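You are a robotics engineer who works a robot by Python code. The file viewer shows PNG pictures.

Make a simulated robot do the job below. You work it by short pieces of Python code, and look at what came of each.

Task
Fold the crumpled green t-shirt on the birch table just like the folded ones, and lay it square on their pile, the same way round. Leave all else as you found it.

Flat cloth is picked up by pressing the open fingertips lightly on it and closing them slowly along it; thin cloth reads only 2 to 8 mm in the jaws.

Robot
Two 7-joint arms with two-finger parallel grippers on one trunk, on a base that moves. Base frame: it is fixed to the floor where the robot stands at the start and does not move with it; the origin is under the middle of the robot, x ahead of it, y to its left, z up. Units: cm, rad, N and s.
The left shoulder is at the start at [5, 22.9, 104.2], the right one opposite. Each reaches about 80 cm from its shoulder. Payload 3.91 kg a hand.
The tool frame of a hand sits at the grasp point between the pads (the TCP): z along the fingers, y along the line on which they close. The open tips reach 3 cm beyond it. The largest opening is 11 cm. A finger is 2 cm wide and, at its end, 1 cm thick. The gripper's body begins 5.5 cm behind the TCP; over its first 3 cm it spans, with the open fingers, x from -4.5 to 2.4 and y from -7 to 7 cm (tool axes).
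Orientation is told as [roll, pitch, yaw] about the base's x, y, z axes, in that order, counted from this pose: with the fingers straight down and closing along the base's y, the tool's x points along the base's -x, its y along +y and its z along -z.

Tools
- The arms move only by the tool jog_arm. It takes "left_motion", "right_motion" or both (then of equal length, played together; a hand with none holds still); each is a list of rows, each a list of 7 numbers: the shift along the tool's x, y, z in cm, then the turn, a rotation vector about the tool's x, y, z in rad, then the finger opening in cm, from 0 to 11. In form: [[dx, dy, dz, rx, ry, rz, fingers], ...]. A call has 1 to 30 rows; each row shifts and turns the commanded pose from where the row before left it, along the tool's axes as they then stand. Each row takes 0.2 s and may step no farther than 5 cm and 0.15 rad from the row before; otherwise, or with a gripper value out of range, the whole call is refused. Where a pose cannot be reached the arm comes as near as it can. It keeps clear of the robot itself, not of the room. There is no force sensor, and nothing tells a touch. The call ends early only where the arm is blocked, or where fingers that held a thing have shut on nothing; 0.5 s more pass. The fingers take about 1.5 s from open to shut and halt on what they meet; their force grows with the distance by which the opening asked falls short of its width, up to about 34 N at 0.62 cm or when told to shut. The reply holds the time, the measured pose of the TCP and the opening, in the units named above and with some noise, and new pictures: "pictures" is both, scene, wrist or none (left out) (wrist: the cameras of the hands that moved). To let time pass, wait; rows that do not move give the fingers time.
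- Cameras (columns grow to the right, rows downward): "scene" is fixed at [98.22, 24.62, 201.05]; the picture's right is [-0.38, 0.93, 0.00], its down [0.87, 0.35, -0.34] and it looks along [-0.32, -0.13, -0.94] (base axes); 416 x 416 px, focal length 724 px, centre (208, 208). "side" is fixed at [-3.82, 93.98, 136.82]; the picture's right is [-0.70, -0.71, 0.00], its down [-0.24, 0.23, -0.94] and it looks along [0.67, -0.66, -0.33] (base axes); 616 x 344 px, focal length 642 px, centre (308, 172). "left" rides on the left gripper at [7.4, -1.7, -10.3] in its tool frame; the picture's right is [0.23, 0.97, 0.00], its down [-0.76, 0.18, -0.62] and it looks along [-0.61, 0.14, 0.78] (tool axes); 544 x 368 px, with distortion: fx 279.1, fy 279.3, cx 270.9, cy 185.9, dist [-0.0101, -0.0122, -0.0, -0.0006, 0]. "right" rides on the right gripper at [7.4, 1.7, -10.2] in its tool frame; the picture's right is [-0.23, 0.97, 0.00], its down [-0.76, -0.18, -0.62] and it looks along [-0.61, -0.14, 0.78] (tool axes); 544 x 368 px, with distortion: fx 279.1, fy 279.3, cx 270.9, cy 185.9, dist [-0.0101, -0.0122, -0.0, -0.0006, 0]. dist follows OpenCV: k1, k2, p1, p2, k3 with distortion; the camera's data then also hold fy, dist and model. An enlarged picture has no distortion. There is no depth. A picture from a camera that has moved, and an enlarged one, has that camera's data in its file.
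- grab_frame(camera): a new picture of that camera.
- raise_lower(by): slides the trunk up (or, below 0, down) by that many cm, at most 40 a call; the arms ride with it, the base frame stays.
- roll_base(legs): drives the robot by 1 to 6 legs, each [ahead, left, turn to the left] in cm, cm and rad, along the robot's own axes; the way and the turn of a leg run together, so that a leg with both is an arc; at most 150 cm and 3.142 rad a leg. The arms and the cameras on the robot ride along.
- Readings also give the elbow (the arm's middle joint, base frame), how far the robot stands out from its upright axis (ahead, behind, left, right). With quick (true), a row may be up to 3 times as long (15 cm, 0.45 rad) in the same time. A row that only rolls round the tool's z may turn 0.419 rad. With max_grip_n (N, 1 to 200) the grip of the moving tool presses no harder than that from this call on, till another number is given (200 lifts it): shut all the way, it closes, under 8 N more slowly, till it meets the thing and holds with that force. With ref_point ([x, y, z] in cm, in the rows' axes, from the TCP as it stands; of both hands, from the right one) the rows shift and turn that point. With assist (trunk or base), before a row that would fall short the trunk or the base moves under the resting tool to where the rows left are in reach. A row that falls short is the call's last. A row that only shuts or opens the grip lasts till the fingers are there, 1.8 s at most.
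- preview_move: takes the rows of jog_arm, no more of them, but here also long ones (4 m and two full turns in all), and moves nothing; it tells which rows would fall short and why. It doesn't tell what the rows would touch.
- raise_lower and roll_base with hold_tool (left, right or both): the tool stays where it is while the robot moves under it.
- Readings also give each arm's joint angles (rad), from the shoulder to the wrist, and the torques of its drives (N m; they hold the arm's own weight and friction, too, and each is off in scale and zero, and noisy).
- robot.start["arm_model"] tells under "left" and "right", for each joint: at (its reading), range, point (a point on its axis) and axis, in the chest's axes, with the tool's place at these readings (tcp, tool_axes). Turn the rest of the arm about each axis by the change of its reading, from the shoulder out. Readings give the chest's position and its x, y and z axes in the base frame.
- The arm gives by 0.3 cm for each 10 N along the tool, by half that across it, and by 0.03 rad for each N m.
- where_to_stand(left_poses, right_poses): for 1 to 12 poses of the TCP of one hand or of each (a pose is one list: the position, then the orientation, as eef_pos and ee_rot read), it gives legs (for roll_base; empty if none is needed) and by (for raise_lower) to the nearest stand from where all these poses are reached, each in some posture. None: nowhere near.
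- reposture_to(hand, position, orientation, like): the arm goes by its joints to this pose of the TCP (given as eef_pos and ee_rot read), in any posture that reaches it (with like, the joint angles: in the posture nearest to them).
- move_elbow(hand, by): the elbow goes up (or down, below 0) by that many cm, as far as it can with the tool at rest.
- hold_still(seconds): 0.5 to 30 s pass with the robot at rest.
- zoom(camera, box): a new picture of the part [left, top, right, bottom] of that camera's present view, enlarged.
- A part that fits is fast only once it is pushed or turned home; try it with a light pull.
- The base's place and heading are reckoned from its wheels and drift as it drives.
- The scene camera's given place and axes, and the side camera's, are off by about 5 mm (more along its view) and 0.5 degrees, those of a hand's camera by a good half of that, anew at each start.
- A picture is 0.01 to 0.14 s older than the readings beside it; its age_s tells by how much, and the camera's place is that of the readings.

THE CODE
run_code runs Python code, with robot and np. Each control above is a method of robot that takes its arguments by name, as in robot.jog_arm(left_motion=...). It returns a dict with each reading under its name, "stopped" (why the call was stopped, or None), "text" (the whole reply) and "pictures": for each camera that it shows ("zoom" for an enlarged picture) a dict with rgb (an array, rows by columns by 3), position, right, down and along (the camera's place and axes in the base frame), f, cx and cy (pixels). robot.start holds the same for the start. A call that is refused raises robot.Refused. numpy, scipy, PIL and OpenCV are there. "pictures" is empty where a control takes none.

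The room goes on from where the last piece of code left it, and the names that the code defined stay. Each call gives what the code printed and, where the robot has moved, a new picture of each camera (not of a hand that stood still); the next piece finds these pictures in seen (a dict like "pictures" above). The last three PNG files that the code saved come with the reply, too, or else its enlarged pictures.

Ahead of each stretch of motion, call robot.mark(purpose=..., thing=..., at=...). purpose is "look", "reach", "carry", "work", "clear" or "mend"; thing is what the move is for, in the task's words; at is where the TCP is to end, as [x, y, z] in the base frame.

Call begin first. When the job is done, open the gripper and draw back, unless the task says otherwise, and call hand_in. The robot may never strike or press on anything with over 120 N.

Request:
begin()

```text
The code runs in /workdir/runs/start0.
time: 0.0
left_eef_pos: [44.38, 36.83, 100.69]
left_ee_rot: [0.005, 0.009, 0.0]
left_finger_gap: 10.98
left_joint angles: [-0.567, 2.185, 0.677, 1.632, 2.079, -1.564, 0.424]
left_joint torques: [10.38, 8.22, 5.96, -3.07, 0.01, -0.09, 0.0]
left_elbow: [16.5, 47.5, 119.19]
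right_eef_pos: [41.62, -5.23, 103.26]
right_ee_rot: [-0.002, 0.002, -0.005]
right_finger_gap: 10.98
right_joint angles: [2.058, 0.394, -1.606, 1.641, -1.11, 1.693, -1.869]
right_joint torques: [12.8, 0.08, 5.62, -2.49, 0.03, -0.13, -0.05]
right_elbow: [30.99, -32.99, 117.8]
trunk travel left (down, up): [-26.2, 24.1]
robot x, y, heading: [-0.06, 0.29, 0.003]
stands out: [49.0, 30.0, 55.0, 38.0]
chest position: [-0.01, -0.01, 104.14]
chest axes: [[1.0, 0.0, 0.0], [0.0, 1.0, 0.0], [0.0, 0.0, 1.0]]
at 0 s; pictures: scene, right, left, side
```

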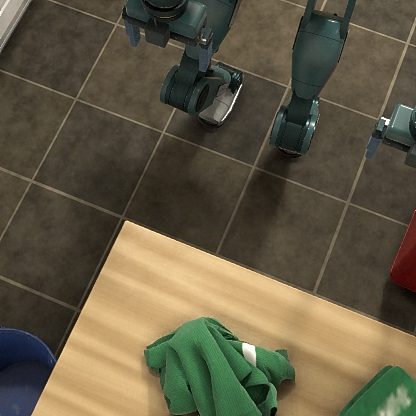

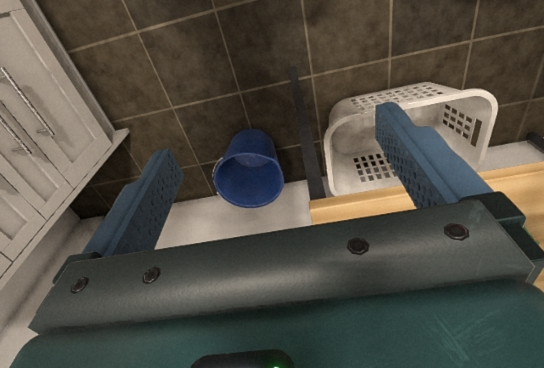

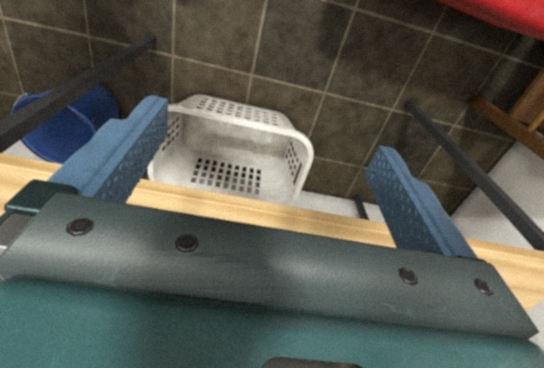

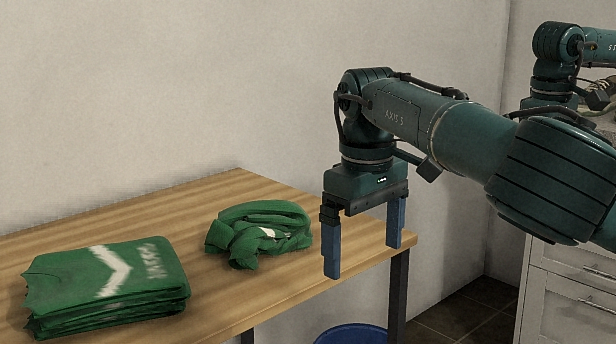

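```python
from PIL import Image
import json
print(robot.start.keys())
print(robot.start['arm_model'])
print(robot.start['text'])
for k,v in robot.start['pictures'].items():
    print(k,{a:b for a,b in v.items() if a!='rgb'}, v['rgb'].shape)
z=robot.zoom(camera='side',box=[0,215,220,344])
Image.fromarray(z['pictures']['zoom']['rgb']).save('a.png')
print({a:b for a,b in z['pictures']['zoom'].items() if a!='rgb'}, z['pictures']['zoom']['rgb'].shape)
z=robot.zoom(camera='side',box=[180,170,340,290])
Image.fromarray(z['pictures']['zoom']['rgb']).save('b.png')
z=robot.zoom(camera='scene',box=[120,270,416,416])
Image.fromarray(z['pictures']['zoom']['rgb']).save('c.png')
```

```text
dict_keys(['stopped', 'text', 'time', 'left_eef_pos', 'left_ee_rot', 'left_finger_gap', 'left_joint angles', 'left_joint torques', 'left_elbow', 'right_eef_pos', 'right_ee_rot', 'right_finger_gap', 'right_joint angles', 'right_joint torques', 'right_elbow', 'trunk travel left (down, up)', 'robot x, y, heading', 'stands out', 'chest position', 'chest axes', 'pictures', 'arm_model'])
{'left': {'at': [-0.5681, 2.18568, 0.67719, 1.63223, 2.07799, -1.56329, 0.42342], 'range': [[-1.15192, 2.96706], [-0.40143, 2.56563], [-2.56563, 2.56563], [0.03491, 2.51327], [-2.86234, 2.86234], [-2.00713, 2.00713], [-3.00197, 3.00197]], 'point': [[5.0, 16.46, 0.0], [5.0, 22.9, 0.0], [7.89, 30.5, 4.52], [16.48, 47.5, 15.1], [25.97, 45.14, 15.9], [44.56, 36.76, 15.54], [44.51, 36.78, 10.04]], 'axis': [[0.0, -1.0, 0.0], [0.843, 0.0, -0.538], [-0.3103, -0.8169, -0.4862], [0.1857, 0.4495, -0.8737], [-0.9115, 0.411, 0.0177], [-0.411, -0.9116, -0.0004], [0.0092, -0.0046, 0.9999]], 'slides': [False, False, False, False, False, False, False], 'tcp': [44.39, 36.84, -3.46], 'tool_axes': [[-1.0, 0.0002, 0.0092], [0.0003, 1.0, 0.0046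], [-0.0092, 0.0046, -0.9999]]}, 'right': {'at': [2.05722, 0.3941, -1.6057, 1.64026, -1.10968, 1.69227, -1.8696], 'range': [[-1.15192, 2.96706], [-0.40143, 2.56563], [-2.56563, 2.56563], [0.03491, 2.51327], [-2.86234, 2.86234], [-2.00713, 2.00713], [-3.00197, 3.00197]], 'point': [[5.0, -16.46, 0.0], [5.0, -22.9, 0.0], [12.59, -26.47, 4.01], [31.02, -32.96, 13.68], [35.55, -24.5, 15.69], [41.63, -5.18, 18.1], [41.62, -5.19, 12.6]], 'axis': [[0.0, -1.0, 0.0], [0.4674, 0.0, -0.884], [0.8163, -0.384, 0.4316], [-0.4553, 0.0322, 0.8898], [0.298, 0.9472, 0.1182], [-0.954, 0.3, 0.001], [-0.0019, -0.0025, -1.0]], 'slides': [False, False, False, False, False, False, False], 'tcp': [41.6, -5.23, -0.9], 'tool_axes': [[-1.0, 0.0058, 0.0019], [0.0058, 1.0, -0.0026], [-0.0019, -0.0025, -1.0]]}}
time: 0.0
left_eef_pos: [44.38, 36.83, 100.69]
left_ee_rot: [0.005, 0.009, 0.0]
left_finger_gap: 10.98
left_joint angles: [-0.567, 2.185, 0.677, 1.632, 2.079, -1.564, 0.424]
left_joint torques: [10.38, 8.22, 5.96, -3.07, 0.01, -0.09, 0.0]
left_elbow: [16.5, 47.5, 119.19]
right_eef_pos: [41.62, -5.23, 103.26]
right_ee_rot: [-0.002, 0.002, -0.005]
right_finger_gap: 10.98
right_joint angles: [2.058, 0.394, -1.606, 1.641, -1.11, 1.693, -1.869]
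right_joint torques: [12.8, 0.08, 5.62, -2.49, 0.03, -0.13, -0.05]
right_elbow: [30.99, -32.99, 117.8]
trunk travel left (down, up): [-26.2, 24.1]
robot x, y, heading: [-0.06, 0.29, 0.003]
stands out: [49.0, 30.0, 55.0, 38.0]
chest position: [-0.01, -0.01, 104.14]
chest axes: [[1.0, 0.0, 0.0], [0.0, 1.0, 0.0], [0.0, 0.0, 1.0]]
scene {'position': array([ 98.22,  24.62, 201.05]), 'right': array([-0.3781,  0.9258,  0.    ]), 'down': array([ 0.869 ,  0.3549, -0.3447]), 'along': array([-0.3191, -0.1303, -0.9387]), 'f': 723.8, 'cx': 208.0, 'cy': 208.0, 'age_s': 0.114} (416, 416, 3)
right {'position': array([ 34.25,  -3.42, 113.57]), 'right': array([ 0.2329,  0.9725, -0.0021]), 'down': array([ 0.7612, -0.1809,  0.6226]), 'along': array([ 0.6052, -0.1466, -0.7824]), 'f': 279.1, 'cx': 270.9, 'cy': 185.9, 'fy': 279.3, 'dist': array([-0.0101, -0.0122, -0.    , -0.0006,  0.    ]), 'model': 'radial', 'age_s': 0.053} (368, 544, 3)
left {'position': array([ 37.1 ,  35.04, 111.05]), 'right': array([-0.2269,  0.9739,  0.0069]), 'down': array([0.7668, 0.1743, 0.6177]), 'along': array([ 0.6003,  0.1455, -0.7863]), 'f': 279.1, 'cx': 270.9, 'cy': 185.9, 'fy': 279.3, 'dist': array([-0.0101, -0.0122, -0.    , -0.0006,  0.    ]), 'model': 'radial', 'age_s': 0.055} (368, 544, 3)
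side {'position': array([ -3.82,  93.98, 136.82]), 'right': array([-0.7018, -0.7123,  0.    ]), 'down': array([-0.2369,  0.2334, -0.9431]), 'along': array([ 0.6718, -0.6619, -0.3325]), 'f': 641.9, 'cx': 308.0, 'cy': 172.0, 'age_s': 0.096} (344, 616, 3)
{'position': array([ -3.82,  93.98, 136.82]), 'right': array([-0.7018, -0.7123,  0.    ]), 'down': array([-0.2369,  0.2334, -0.9431]), 'along': array([ 0.6718, -0.6619, -0.3325]), 'f': 1711.8, 'cx': 821.3, 'cy': -114.7, 'age_s': 0.096} (344, 616, 3)
at 0 s; pictures: a.png, b.png, c.png
```

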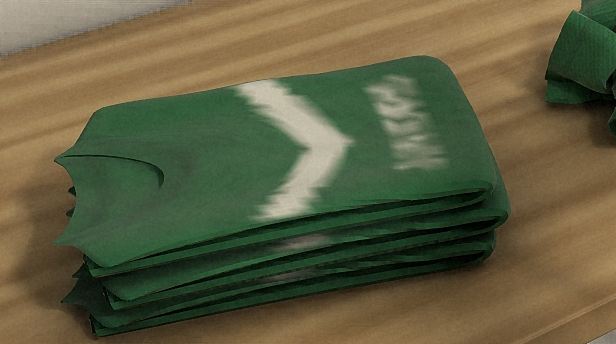

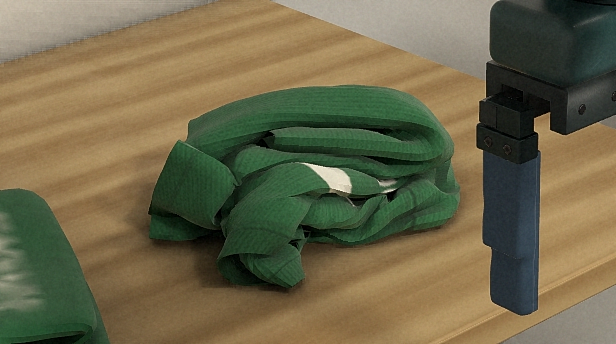

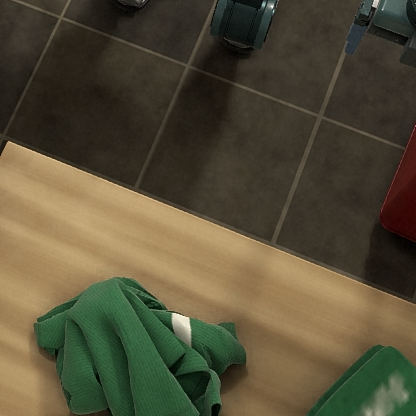

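```python
import cv2
from scipy.spatial.transform import Rotation as Rot
def ray(c,u,v):
    fy=c.get('fy',c['f'])
    if 'dist' in c and c.get('dist') is not None:
        K=np.array([[c['f'],0,c['cx']],[0,fy,c['cy']],[0,0,1]])
        x,y=cv2.undistortPoints(np.array([[[u,v]]],float),K,np.array(c['dist'],float))[0,0]
    else:
        x=(u-c['cx'])/c['f'];y=(v-c['cy'])/fy
    d=np.array(c['along'])+x*np.array(c['right'])+y*np.array(c['down'])
    return np.array(c['position'],float),d/np.linalg.norm(d)
def onz(c,u,v,z):
    o,d=ray(c,u,v);return o+d*(z-o[2])/d[2]
def tri(*obs):
    A=np.zeros((3,3));b=np.zeros(3);rs=[ray(*o) for o in obs]
    for o,d in rs:
        M=np.eye(3)-np.outer(d,d);A+=M;b+=M@o
    p=np.linalg.solve(A,b)
    return p.round(2),[round(float(np.linalg.norm(np.cross(p-o,d))),2) for o,d in rs]
def proj(c,P):
    P=np.atleast_2d(np.array(P,float))-np.array(c['position'])
    z=P@np.array(c['along']);x=P@np.array(c['right'])/z;y=P@np.array(c['down'])/z
    if c.get('dist') is not None:
        k1,k2,p1,p2,k3=c['dist'];r2=x*x+y*y;s=1+k1*r2+k2*r2*r2
        x,y=x*s+2*p1*x*y+p2*(r2+2*x*x),y*s+p1*(r2+2*y*y)+2*p2*x*y
    return np.stack([c['f']*x+c['cx'],c.get('fy',c['f'])*y+c['cy']],-1)
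def zoom(cam,box,name=None):
    z=robot.zoom(camera=cam,box=box)['pictures']['zoom']
    if name: Image.fromarray(z['rgb']).save(name)
    return z
S=robot.start['pictures']
z1=zoom('scene',[96,190,166,260],'a.png')
z2=zoom('side',[340,200,460,268],'b.png')
z3=zoom('scene',[330,330,416,416],'c.png')
print(tri((S['scene'],126,221),(S['side'],417,230)))
```

```text
(array([65.23, -4.37, 82.6 ]), [0.41, 0.41])
at 0 s; pictures: a.png, b.png, c.png
```

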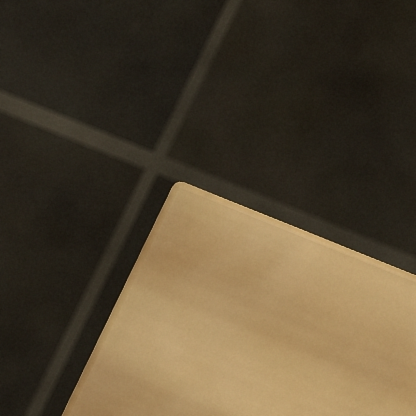

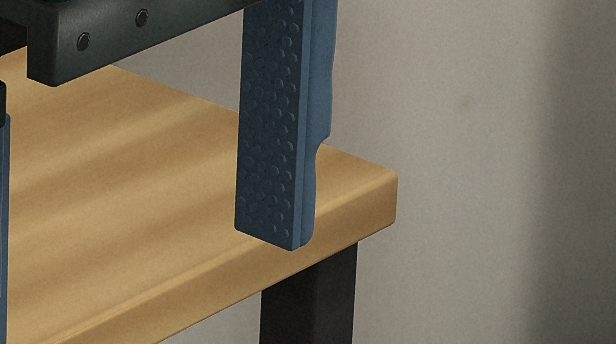

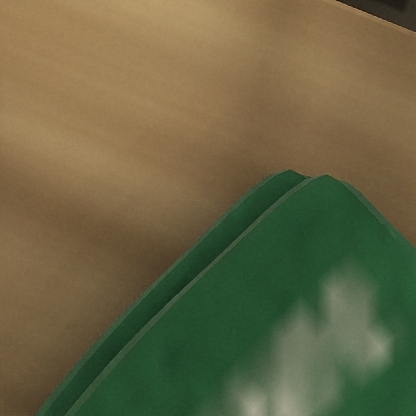

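```python
print(tri((z1,176,181),(z2,399,171)))
H=82.6
sc,sd=S['scene'],S['side']
for n,(u,v) in dict(corner=(125,220),edge_r=(416,337),edge_l=(31,416),heapL=(144,352),heapT=(205,317),heapR=(295,372),pile=(390,365)).items(): print(n,onz(sc,u,v,H).round(1))
for n,(u,v) in dict(corner=(417,232),far=(239,167),faredge=(0,236),nearedge=(185,344),pileNR=(186,309),pileNL=(35,340),heapf=(255,270),heapl=(205,253),heapr=(312,245)).items(): print(n,onz(sd,u,v,H).round(1))
z4=zoom('side',[10,225,200,344])
Image.fromarray(z4['rgb']).resize((1232,688),Image.LANCZOS).save('a.png')
z5=zoom('side',[10,255,112,344]);Image.fromarray(z5['rgb']).resize((1232,688),Image.LANCZOS).save('b.png')
z6=zoom('side',[100,260,202,330]);Image.fromarray(z6['rgb']).resize((1232,688),Image.LANCZOS).save('c.png')
```

```text
(array([65.  , -4.61, 81.79]), [0.33, 0.33])
corner [65.4 -4.3 82.6]
edge_r [65.9 48.2 82.6]
edge_l [100.9  -4.5  82.6]
heapL [85.   8.  82.6]
heapT [75.9 15.  82.6]
heapR [78.7 31.8 82.6]
pile [71.8 45.6 82.6]
corner [64.6 -4.1 82.6]
far [121.1  -3.9  82.6]
faredge [121.4  56.2  82.6]
nearedge [65.  51.1 82.6]
pileNR [72.8 45.6 82.6]
pileNL [81.2 66.1 82.6]
heapf [75.1 29.4 82.6]
heapl [86.8 31.8 82.6]
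heapr [75.1 15.1 82.6]
at 0 s; pictures: a.png, b.png, c.png
```

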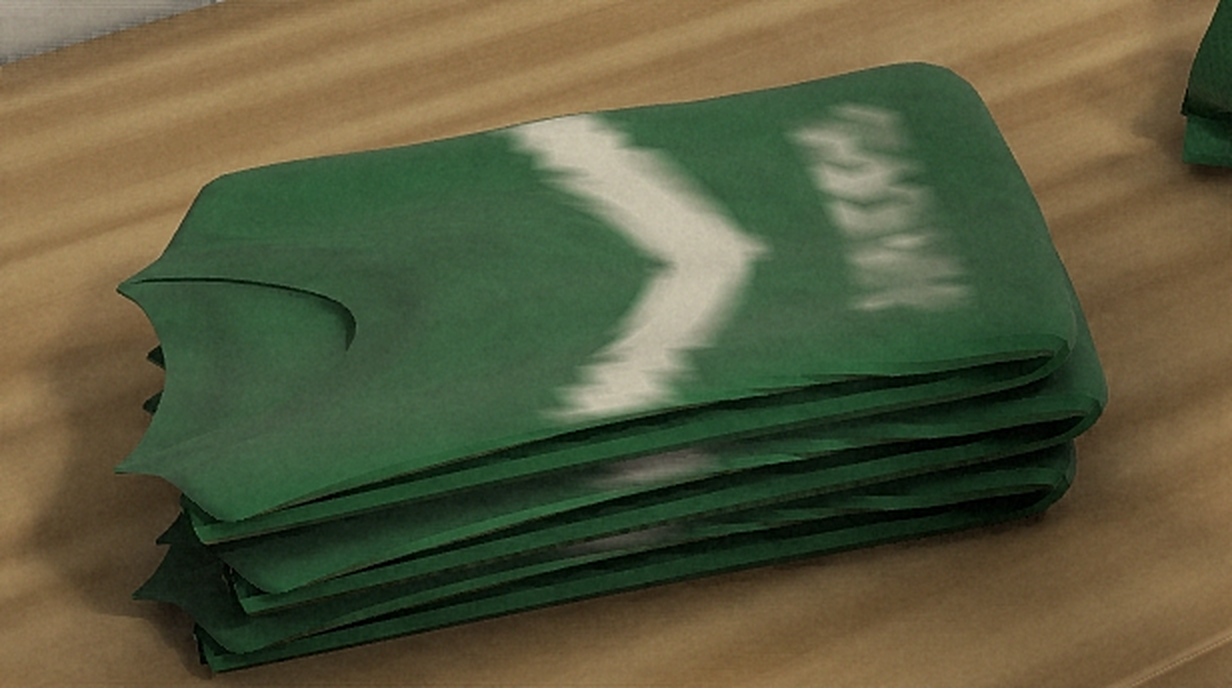

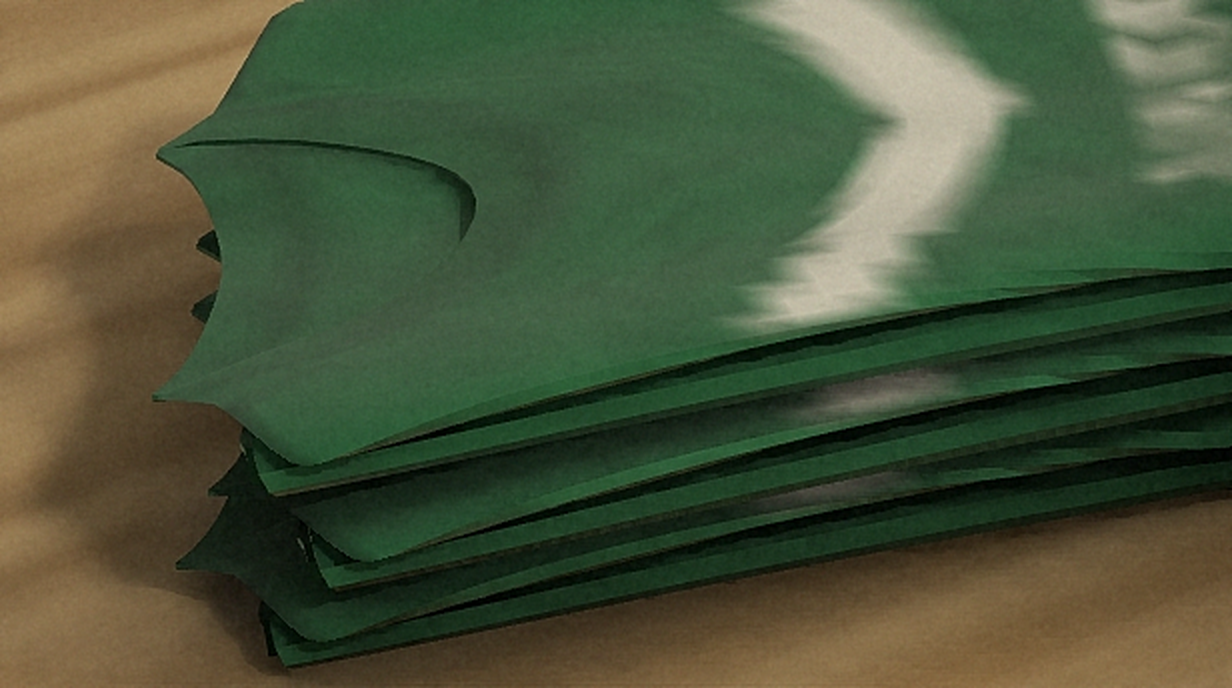

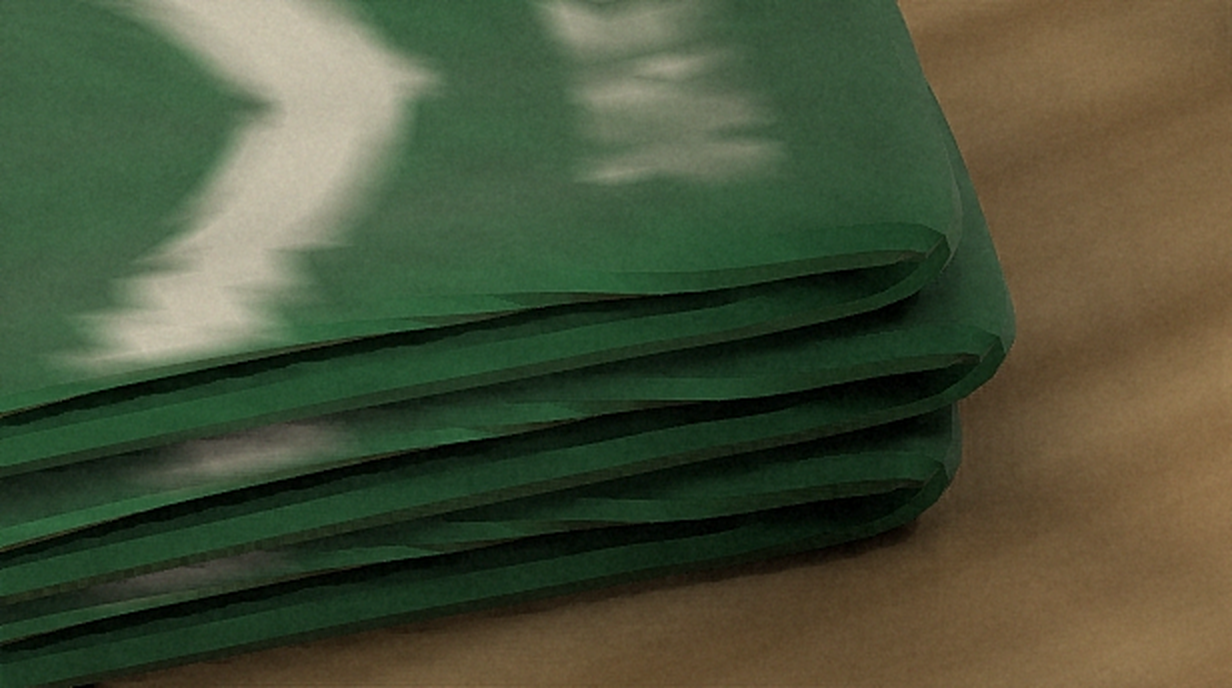

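```python
print('top corner',tri((z3,327,175),(z6,940/2,235/2)))
print('2nd corner',tri((z3,290,170),(z6,1000/2,340/2)))
H=82.0
for zt in (87.,88.):
  for n,(u,v) in dict(nearfold=(1068,345),farfold=(935,68),farsh=(212,180),nearsh=(225,518),col1=(117,290),col2=(116,470),colf=(355,325),chev=(765,248)).items(): print(zt,n,onz(z4,u/2,v/2,zt).round(1))
for n,(u,v) in dict(b1=(212,672),b2=(1045,513)).items(): print(n,onz(z4,u/2,v/2,H).round(1))
L=S['left'];R=S['right']
for n,(u,v) in dict(legR=(152,42),legL=(410,105),legfar=(360,198),red=(500,30),red2=(440,0),chair=(478,100),basket=(230,150)).items(): print(n,onz(L,u,v,0).round(1))
for n,(u,v) in dict(legR=(293,68)).items(): print(n,onz(R,u,v,0).round(1))
for n,(u,v) in dict(e1=(0,155),e2=(544,250),e3=(300,206)).items(): print(n,onz(L,u,v,H-1).round(1))
for n,(u,v) in dict(w1=(180,105),w2=(290,150),w3=(215,120),red=(395,282)).items(): print(n,onz(sc,u,v,5).round(1))
print(onz(sc,391,275,30),onz(sc,391,275,45))
zoom('left',[0,0,544,368],'a.png');zoom('side',[190,185,326,280],'b.png');zoom('scene',[135,300,305,416],'c.png')
```

```text
top corner (array([72.58, 45.85, 87.29]), [0.07, 0.07])
2nd corner (array([72.38, 45.05, 85.16]), [0.11, 0.11])
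87.0 nearfold [72.7 45.6 87. ]
87.0 farfold [90.3 38.5 87. ]
87.0 farsh [98.6 57.9 87. ]
87.0 nearsh [80.1 65.4 87. ]
87.0 col1 [93.8 62.6 87. ]
87.0 col2 [84.3 66.4 87. ]
87.0 colf [87.3 58.8 87. ]
87.0 chev [83.4 48.5 87. ]
88.0 nearfold [71.2 46.5 88. ]
88.0 farfold [88.4 39.6 88. ]
88.0 farsh [96.5 58.6 88. ]
88.0 nearsh [78.5 65.9 88. ]
88.0 col1 [91.8 63.2 88. ]
88.0 col2 [82.5 66.9 88. ]
88.0 colf [85.4 59.5 88. ]
88.0 chev [81.6 49.4 88. ]
b1 [81.6 65.7 82. ]
b2 [73.1 46.4 82. ]
legR [67.1 -1.2  0. ]
legL [ 67.5 102.3   0. ]
legfar [119.4 103.2   0. ]
red [ 34.2 119.8   0. ]
red2 [31.6 93.2  0. ]
chair [ 58.9 129.    0. ]
basket [105.6  32.5   0. ]
legR [67.  -2.6  0. ]
e1 [62.8  5.8 81. ]
e2 [63.3 90.3 81. ]
e3 [62.7 45.6 81. ]
w1 [  3.9 -23.1   5. ]
w2 [ 5.4 13.   5. ]
w3 [  4.6 -11.3   5. ]
red [32.2 53.8  5. ]
[39.31429042 48.69724291 30.        ] [44.4799475  46.58582143 45.        ]
at 0 s; pictures: a.png, b.png, c.png
```

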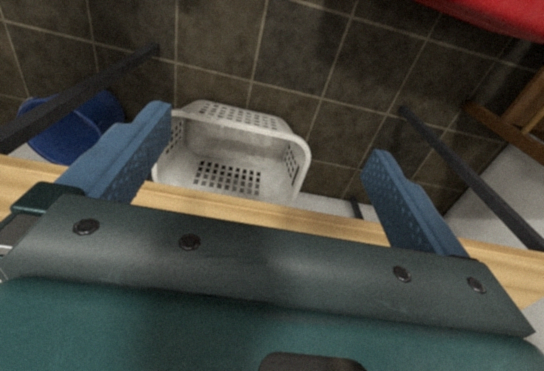

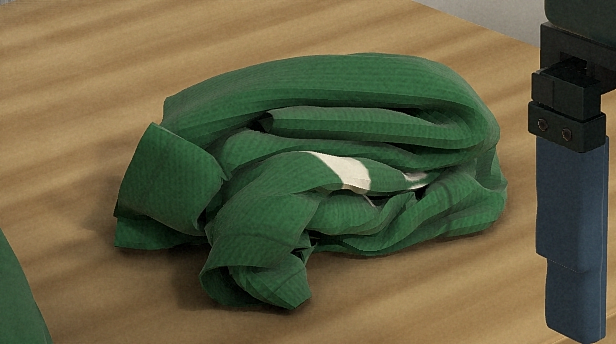

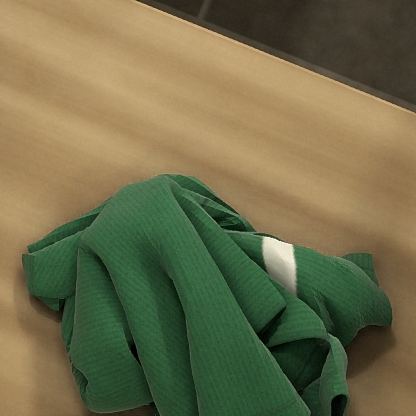

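```python
za=zoom('scene',[140,0,360,190]);Image.fromarray(za['rgb']).resize((832,832),Image.LANCZOS).save('a.png')
zb=zoom('scene',[296,180,416,320]);Image.fromarray(zb['rgb']).save('b.png')
zc=zoom('left',[350,0,544,130]);Image.fromarray(zc['rgb']).save('c.png')
print(robot.where_to_stand(left_poses=[[80,35,86,0,0,0],[108,35,86,0,-0.5,0]],right_poses=[[80,0,86,0,0,0],[108,0,86,0,-0.5,0]]))
```

```text
{'stopped': None, 'text': 'legs: [[45.0, 22.5, 0.0]]\nby: 0.0', 'legs': [[45.0, 22.5, 0.0]], 'by': 0.0, 'pictures': {}}
at 0 s; pictures: scene, side, a.png, b.png, c.png
```

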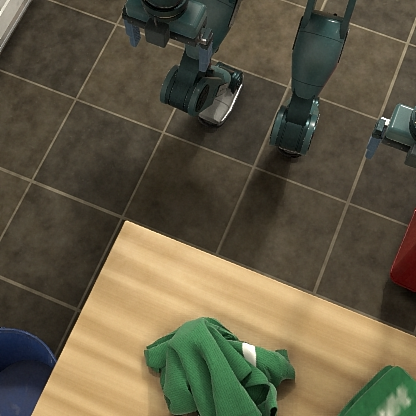

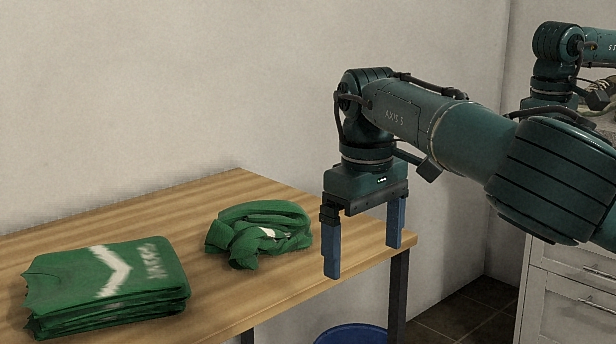

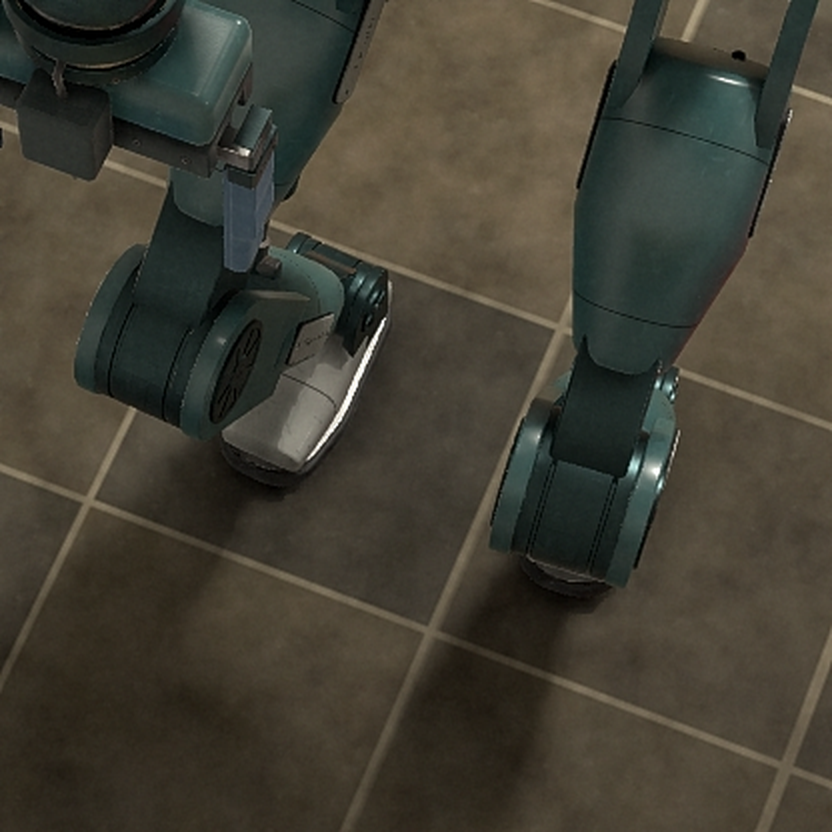

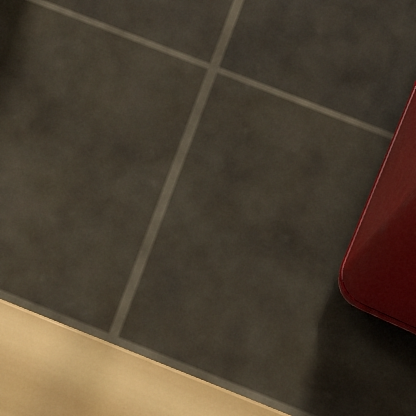

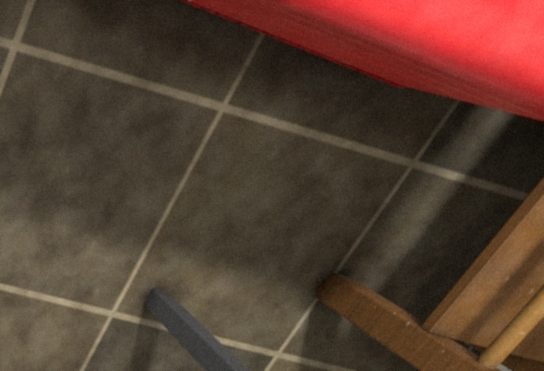

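```python
import datetime
R0=np.diag([-1.,1,-1])
def Rm(rpy): return Rot.from_euler('xyz',rpy).as_matrix()@R0
def rpy_of(R): return Rot.from_matrix(R@R0).as_euler('xyz')
ST=dict(robot.start)
GAP={'left':11.,'right':11.}
LOG=[]
def upd(r):
    for k,v in r.items():
        if k!='pictures': ST[k]=v
    LOG.append(r)
    return r
def pose(h): return np.array(ST[h+'_eef_pos'],float),Rm(ST[h+'_ee_rot'])
def show():
    print('t',ST['time'],'stop',ST.get('stopped'),'base',ST['robot x, y, heading'],'chest',ST['chest position'],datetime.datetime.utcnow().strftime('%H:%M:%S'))
    for h in('left','right'): print(h,ST[h+'_eef_pos'],ST[h+'_ee_rot'],'gap',ST[h+'_finger_gap'],'q',ST[h+'_joint angles'],'el',ST[h+'_elbow'])
def asR(o):
    o=np.array(o,float); return o if o.shape==(3,3) else Rm(o)
def path(h,wps,start=None):
    # wps: (pos, orientation or None, gap or None, n rows)
    p,R=pose(h) if start is None else start[:2]; g=GAP[h] if start is None else start[2]; out=[]
    for P,O,G,n in wps:
        P=p if P is None else np.array(P,float); Q=R if O is None else asR(O); G=g if G is None else G
        rv=Rot.from_matrix(R.T@Q).as_rotvec()
        for i in range(1,n+1):
            s=i/n; out.append((p+(P-p)*s,R@Rot.from_rotvec(rv*s).as_matrix(),g+(G-g)*s))
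        p,R,g=P,Q,G
    return out
def rows_of(h,pts,start=None):
    p,R=pose(h) if start is None else start[:2]; rows=[]
    for P,Q,G in pts:
        rows.append([*map(float,R.T@(P-p)),*map(float,Rot.from_matrix(R.T@Q).as_rotvec()),float(np.clip(G,0,11))]); p,R=P,Q
    return rows
def run(left=None,right=None,preview=False,pictures='none',**kw):
    P={h:x for h,x in(('left',left),('right',right)) if x is not None}
    n=max(len(x) for x in P.values())
    for h in P: P[h]=P[h]+[P[h][-1]]*(n-len(P[h]))
    rows={h:rows_of(h,P[h]) for h in P}
    if preview:
        if n>30:
            idx=np.unique(np.linspace(0,n-1,30).round().astype(int)); rows={h:rows_of(h,[P[h][i] for i in idx]) for h in P}
        r=robot.preview_move(**{h+'_motion':rows[h] for h in rows}); print(r['text']); return r
    for i in range(0,n,30):
        r=upd(robot.jog_arm(**{h+'_motion':rows[h][i:i+30] for h in rows},pictures=pictures if i+30>=n else 'none',**kw))
        for h in rows: GAP[h]=rows[h][i:i+30][-1][6]
        if r['stopped']: print('STOPPED',r['stopped']);break
    return r
def go(left=None,right=None,**kw):
    return run(None if left is None else path('left',left),None if right is None else path('right',right),**kw)
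def grab(cam): return robot.grab_frame(camera=cam)['pictures'][cam]
def save(c,name,s=1,rot=False,gain=1.0):
    a=c['rgb']
    if gain!=1: a=(255*(a/255.)**(1/gain)).astype(np.uint8)
    im=Image.fromarray(a)
    if s!=1: im=im.resize((int(im.width*s),int(im.height*s)),Image.LANCZOS)
    if rot: im=im.rotate(180)
    im.save(name)
def ortho(c,z,x0=60,x1=125,y0=-15,y1=75,s=12,grid=True):
    # top view, +x up, +y left
    xs=x1-(np.arange(int((x1-x0)*s))+.5)/s; ys=y1-(np.arange(int((y1-y0)*s))+.5)/s
    X,Y=np.meshgrid(xs,ys,indexing='ij'); P=np.stack([X.ravel(),Y.ravel(),np.full(X.size,z)],1)
    uv=proj(c,P); D=(P-c['position']); zc=D@c['along']; bad=(zc<1)|(np.linalg.norm(D,axis=1)>zc*1.8); uv[bad]=-10
    uv=uv.astype(np.float32).reshape(*X.shape,2)
    im=cv2.remap(np.ascontiguousarray(c['rgb']),uv[...,0],uv[...,1],cv2.INTER_CUBIC)
    return gridon(im,x0,x1,y0,y1,s) if grid else im
def gridon(im,x0,x1,y0,y1,s):
    ov=im.copy()
    for x in range(int(np.ceil(x0/5))*5,int(x1)+1,5):
        v=int((x1-x)*s);cv2.line(ov,(0,v),(im.shape[1],v),(255,255,255),1)
    for y in range(int(np.ceil(y0/5))*5,int(y1)+1,5):
        u=int((y1-y)*s);cv2.line(ov,(u,0),(u,im.shape[0]),(255,255,255),1)
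    im=cv2.addWeighted(ov,.22,im,.78,0)
    for x in range(int(np.ceil(x0/5))*5,int(x1)+1,5): cv2.putText(im,str(x),(2,int((x1-x)*s)-2),0,.42,(255,255,0),1)
    for y in range(int(np.ceil(y0/5))*5,int(y1)+1,5): cv2.putText(im,str(y),(int((y1-y)*s)+2,12),0,.42,(255,255,0),1)
    return im
AM=robot.start['arm_model']
def fk(h,q):
    m=AM[h];T=np.eye(4);pts=[]
    for i in range(7):
        a=np.array(m['axis'][i]);a/=np.linalg.norm(a);p=np.array(m['point'][i]);pts.append(T[:3,:3]@p+T[:3,3])
        Rr=Rot.from_rotvec(a*(q[i]-m['at'][i])).as_matrix();M=np.eye(4);M[:3,:3]=Rr;M[:3,3]=p-Rr@p;T=T@M
    return T[:3,:3]@np.array(m['tcp'])+T[:3,3],T[:3,:3]@np.array(m['tool_axes']).T,pts
Image.fromarray(ortho(z4,87.3,65,105,30,75,20)).save('a.png')
Image.fromarray(ortho(S['side'],82,60,125,-15,75,12)).save('b.png')
```

```text
at 0 s; pictures: a.png, b.png
```

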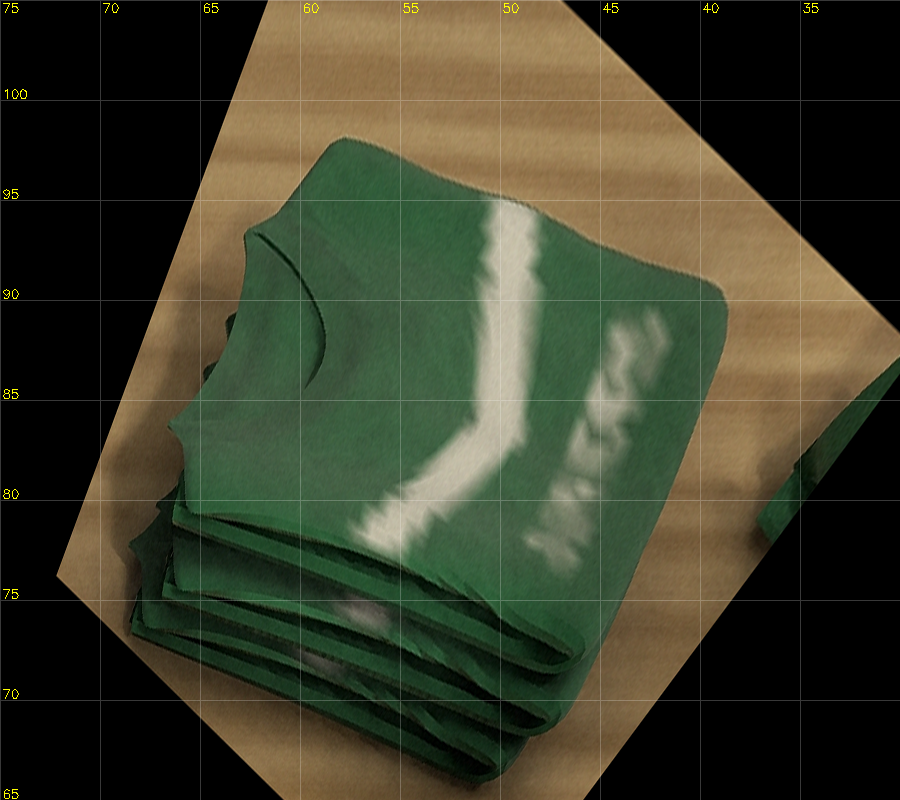

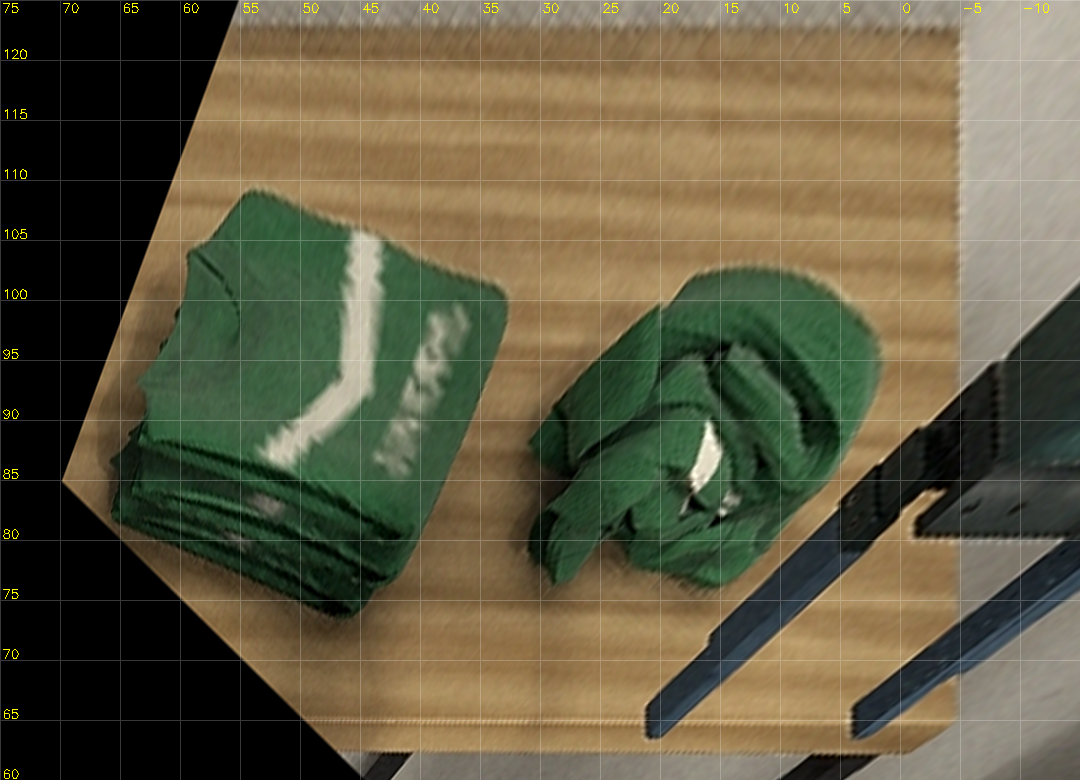

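```python
robot.mark(purpose='reach',thing='crumpled green t-shirt',at=[76,13,113])
upd(robot.raise_lower(by=10))
upd(robot.roll_base(legs=[[34,18,0]]))
show()
cl=grab('left');cr=grab('right')
save(cl,'a.png',2,rot=True);save(cr,'b.png',2,rot=True)
```

```text
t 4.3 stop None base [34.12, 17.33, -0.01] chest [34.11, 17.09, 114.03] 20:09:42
left [78.78, 53.58, 110.76] [0.005, 0.009, -0.009] gap 10.98 q [-0.565, 2.189, 0.675, 1.632, 2.08, -1.564, 0.422] el [51.01, 64.49, 129.19]
right [75.64, 11.59, 113.28] [-0.002, 0.002, -0.014] gap 10.98 q [2.061, 0.393, -1.607, 1.639, -1.107, 1.693, -1.871] el [64.9, -16.0, 127.8]
at 4 s; pictures: scene, right, left, side, a.png, b.png
```

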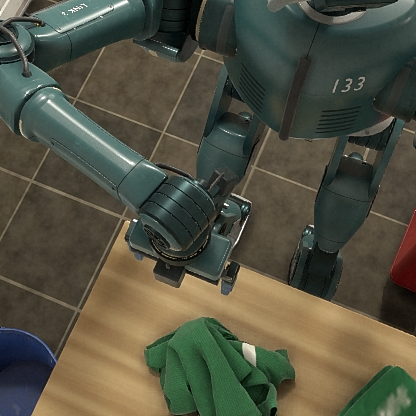

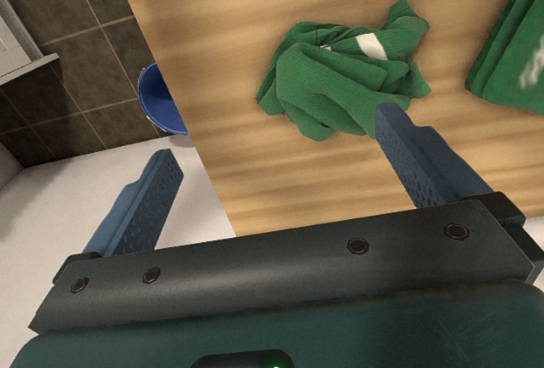

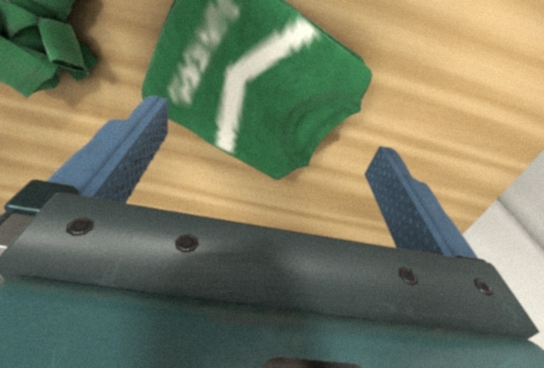

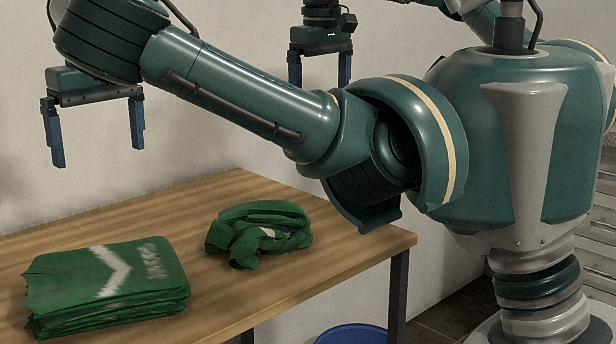

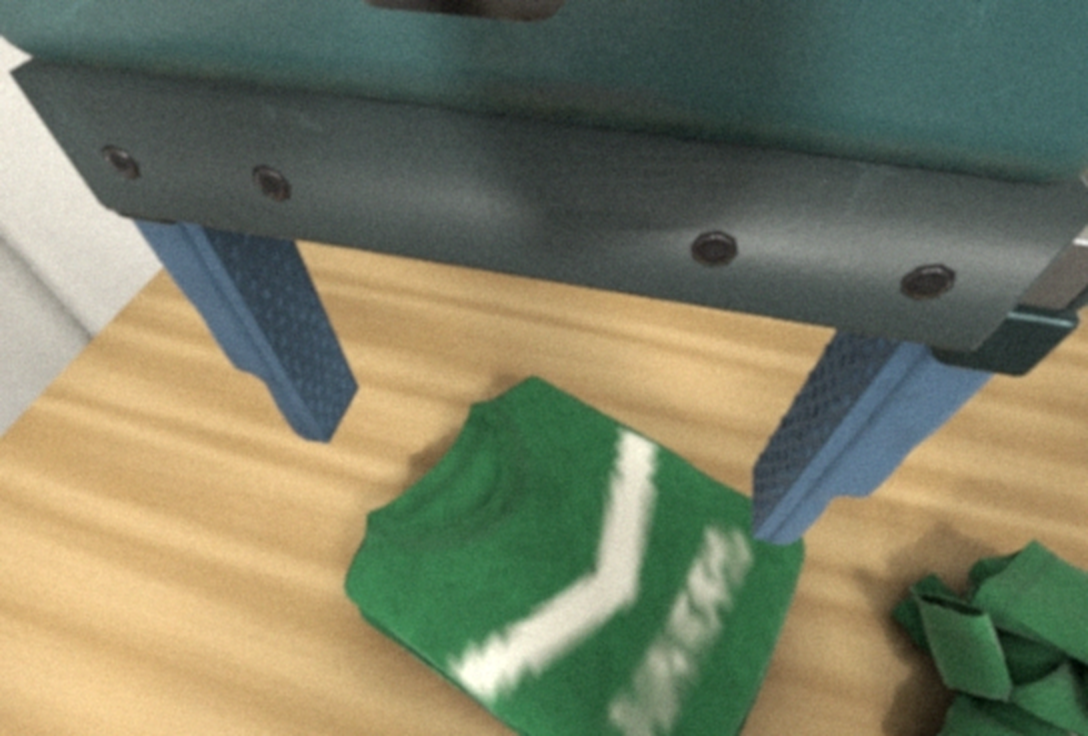

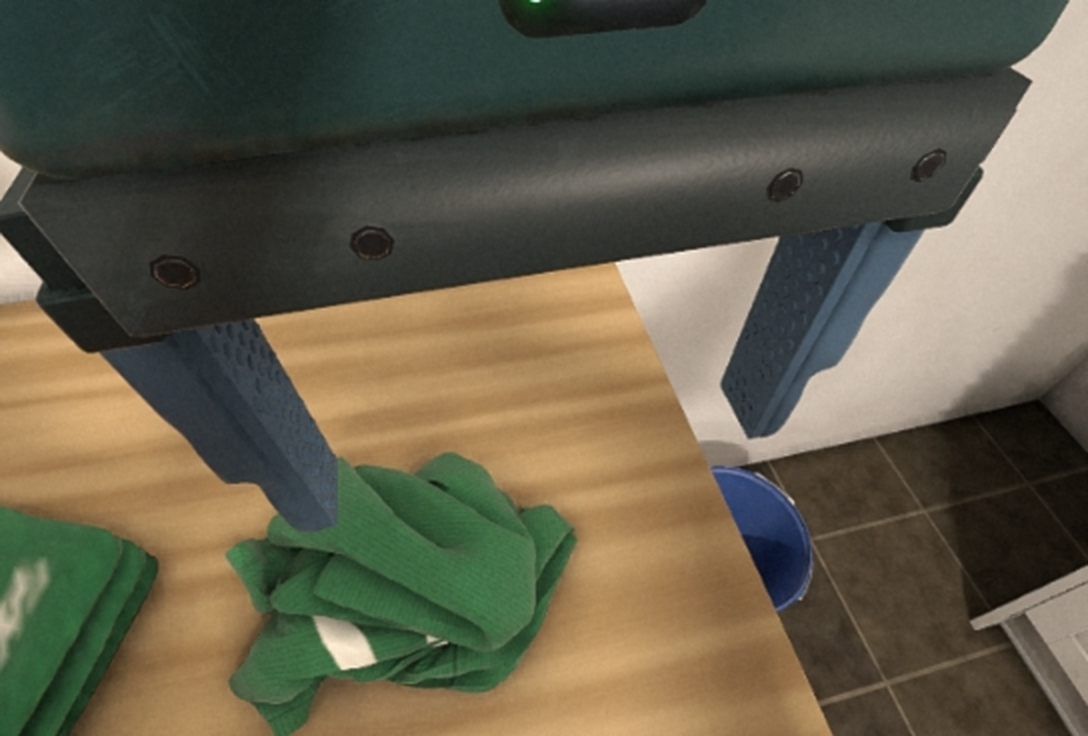

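```python
zr=zoom('right',[250,0,440,145]);save(zr,'a.png',2.2,rot=True,gain=1.3)
zl=zoom('left',[0,0,130,100]);save(zl,'b.png',2,rot=True,gain=1.3)
zs=zoom('side',[200,195,320,275]);save(zs,'c.png',2,gain=1.4)
PILE_L=zoom('left',[120,0,400,190]); PILE_R=zoom('right',[430,0,544,130]); PILE_S=z4; CL0=cl; CR0=cr
```

```text
at 4 s; pictures: a.png, b.png, c.png
```

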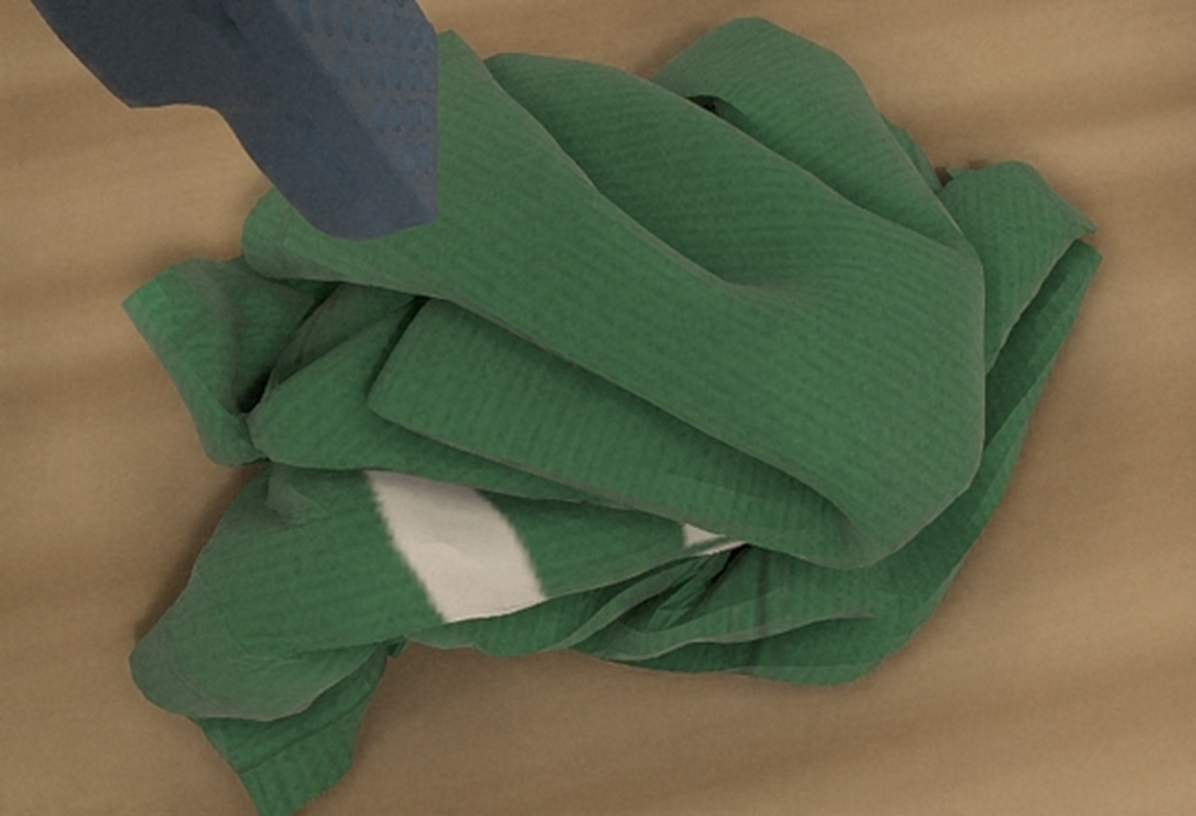

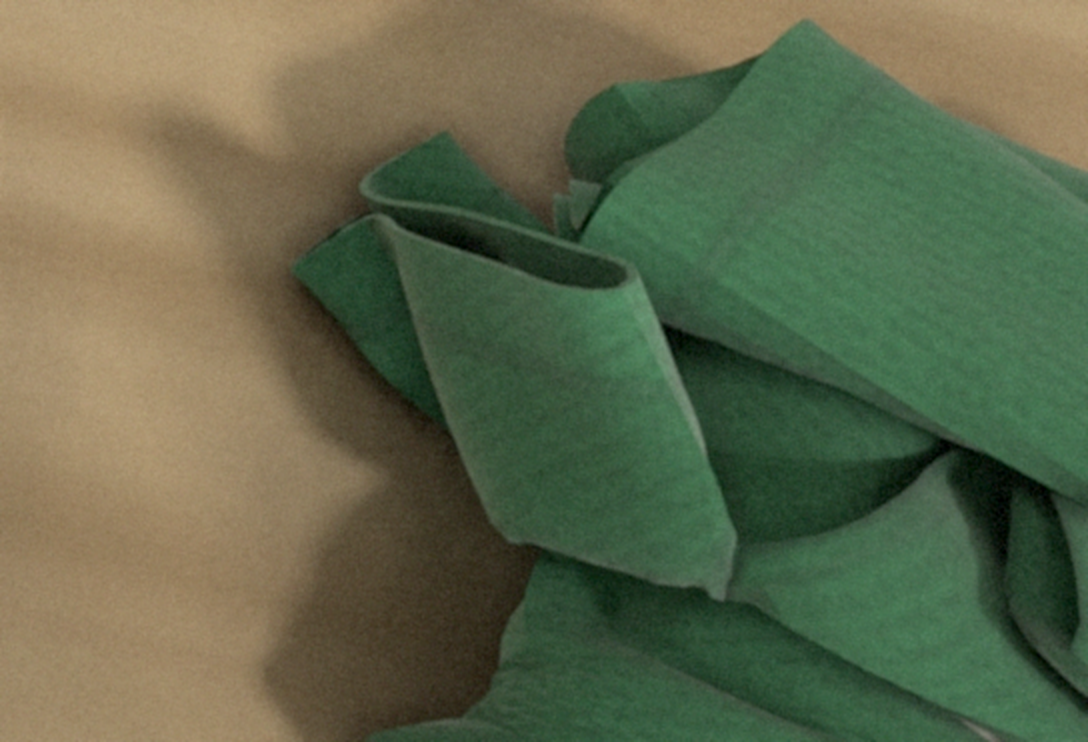

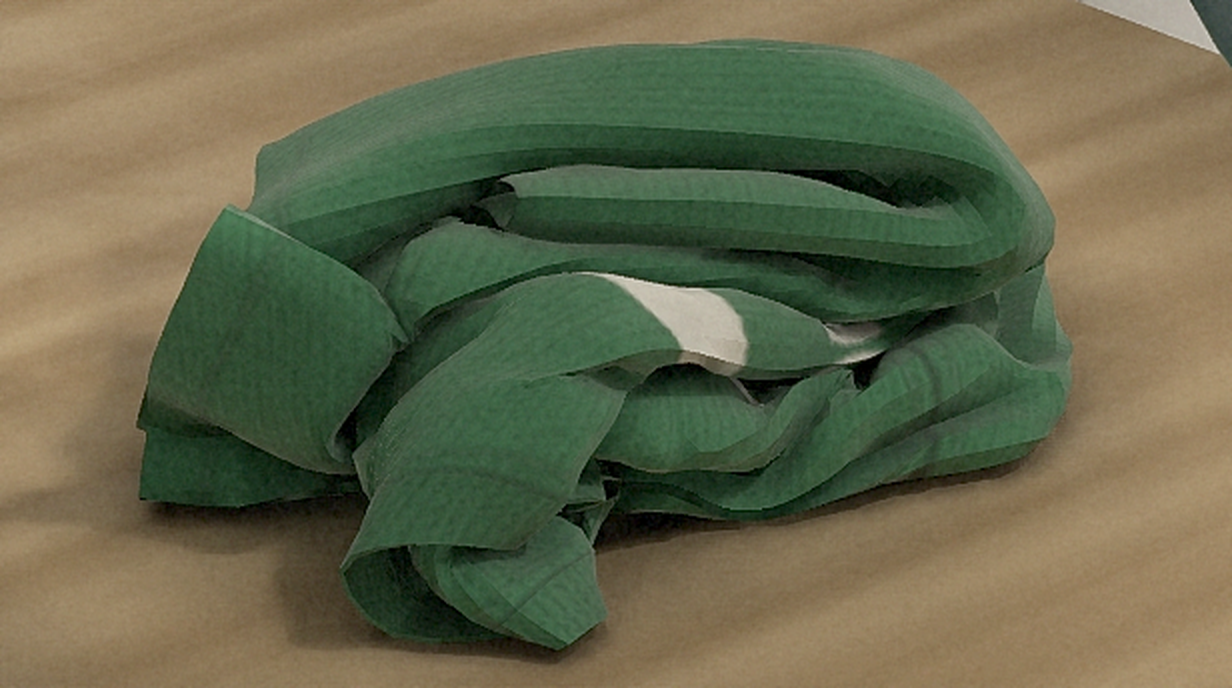

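```python
Image.fromarray(ortho(PILE_L,87.3,65,105,30,75,20)).save('a.png')
Image.fromarray(ortho(cr,82,60,125,-15,75,12)).save('b.png')
zc=zoom('scene',[140,305,300,416]);save(zc,'c.png',2.4,gain=1.3)
```

```text
at 4 s; pictures: a.png, b.png, c.png
```

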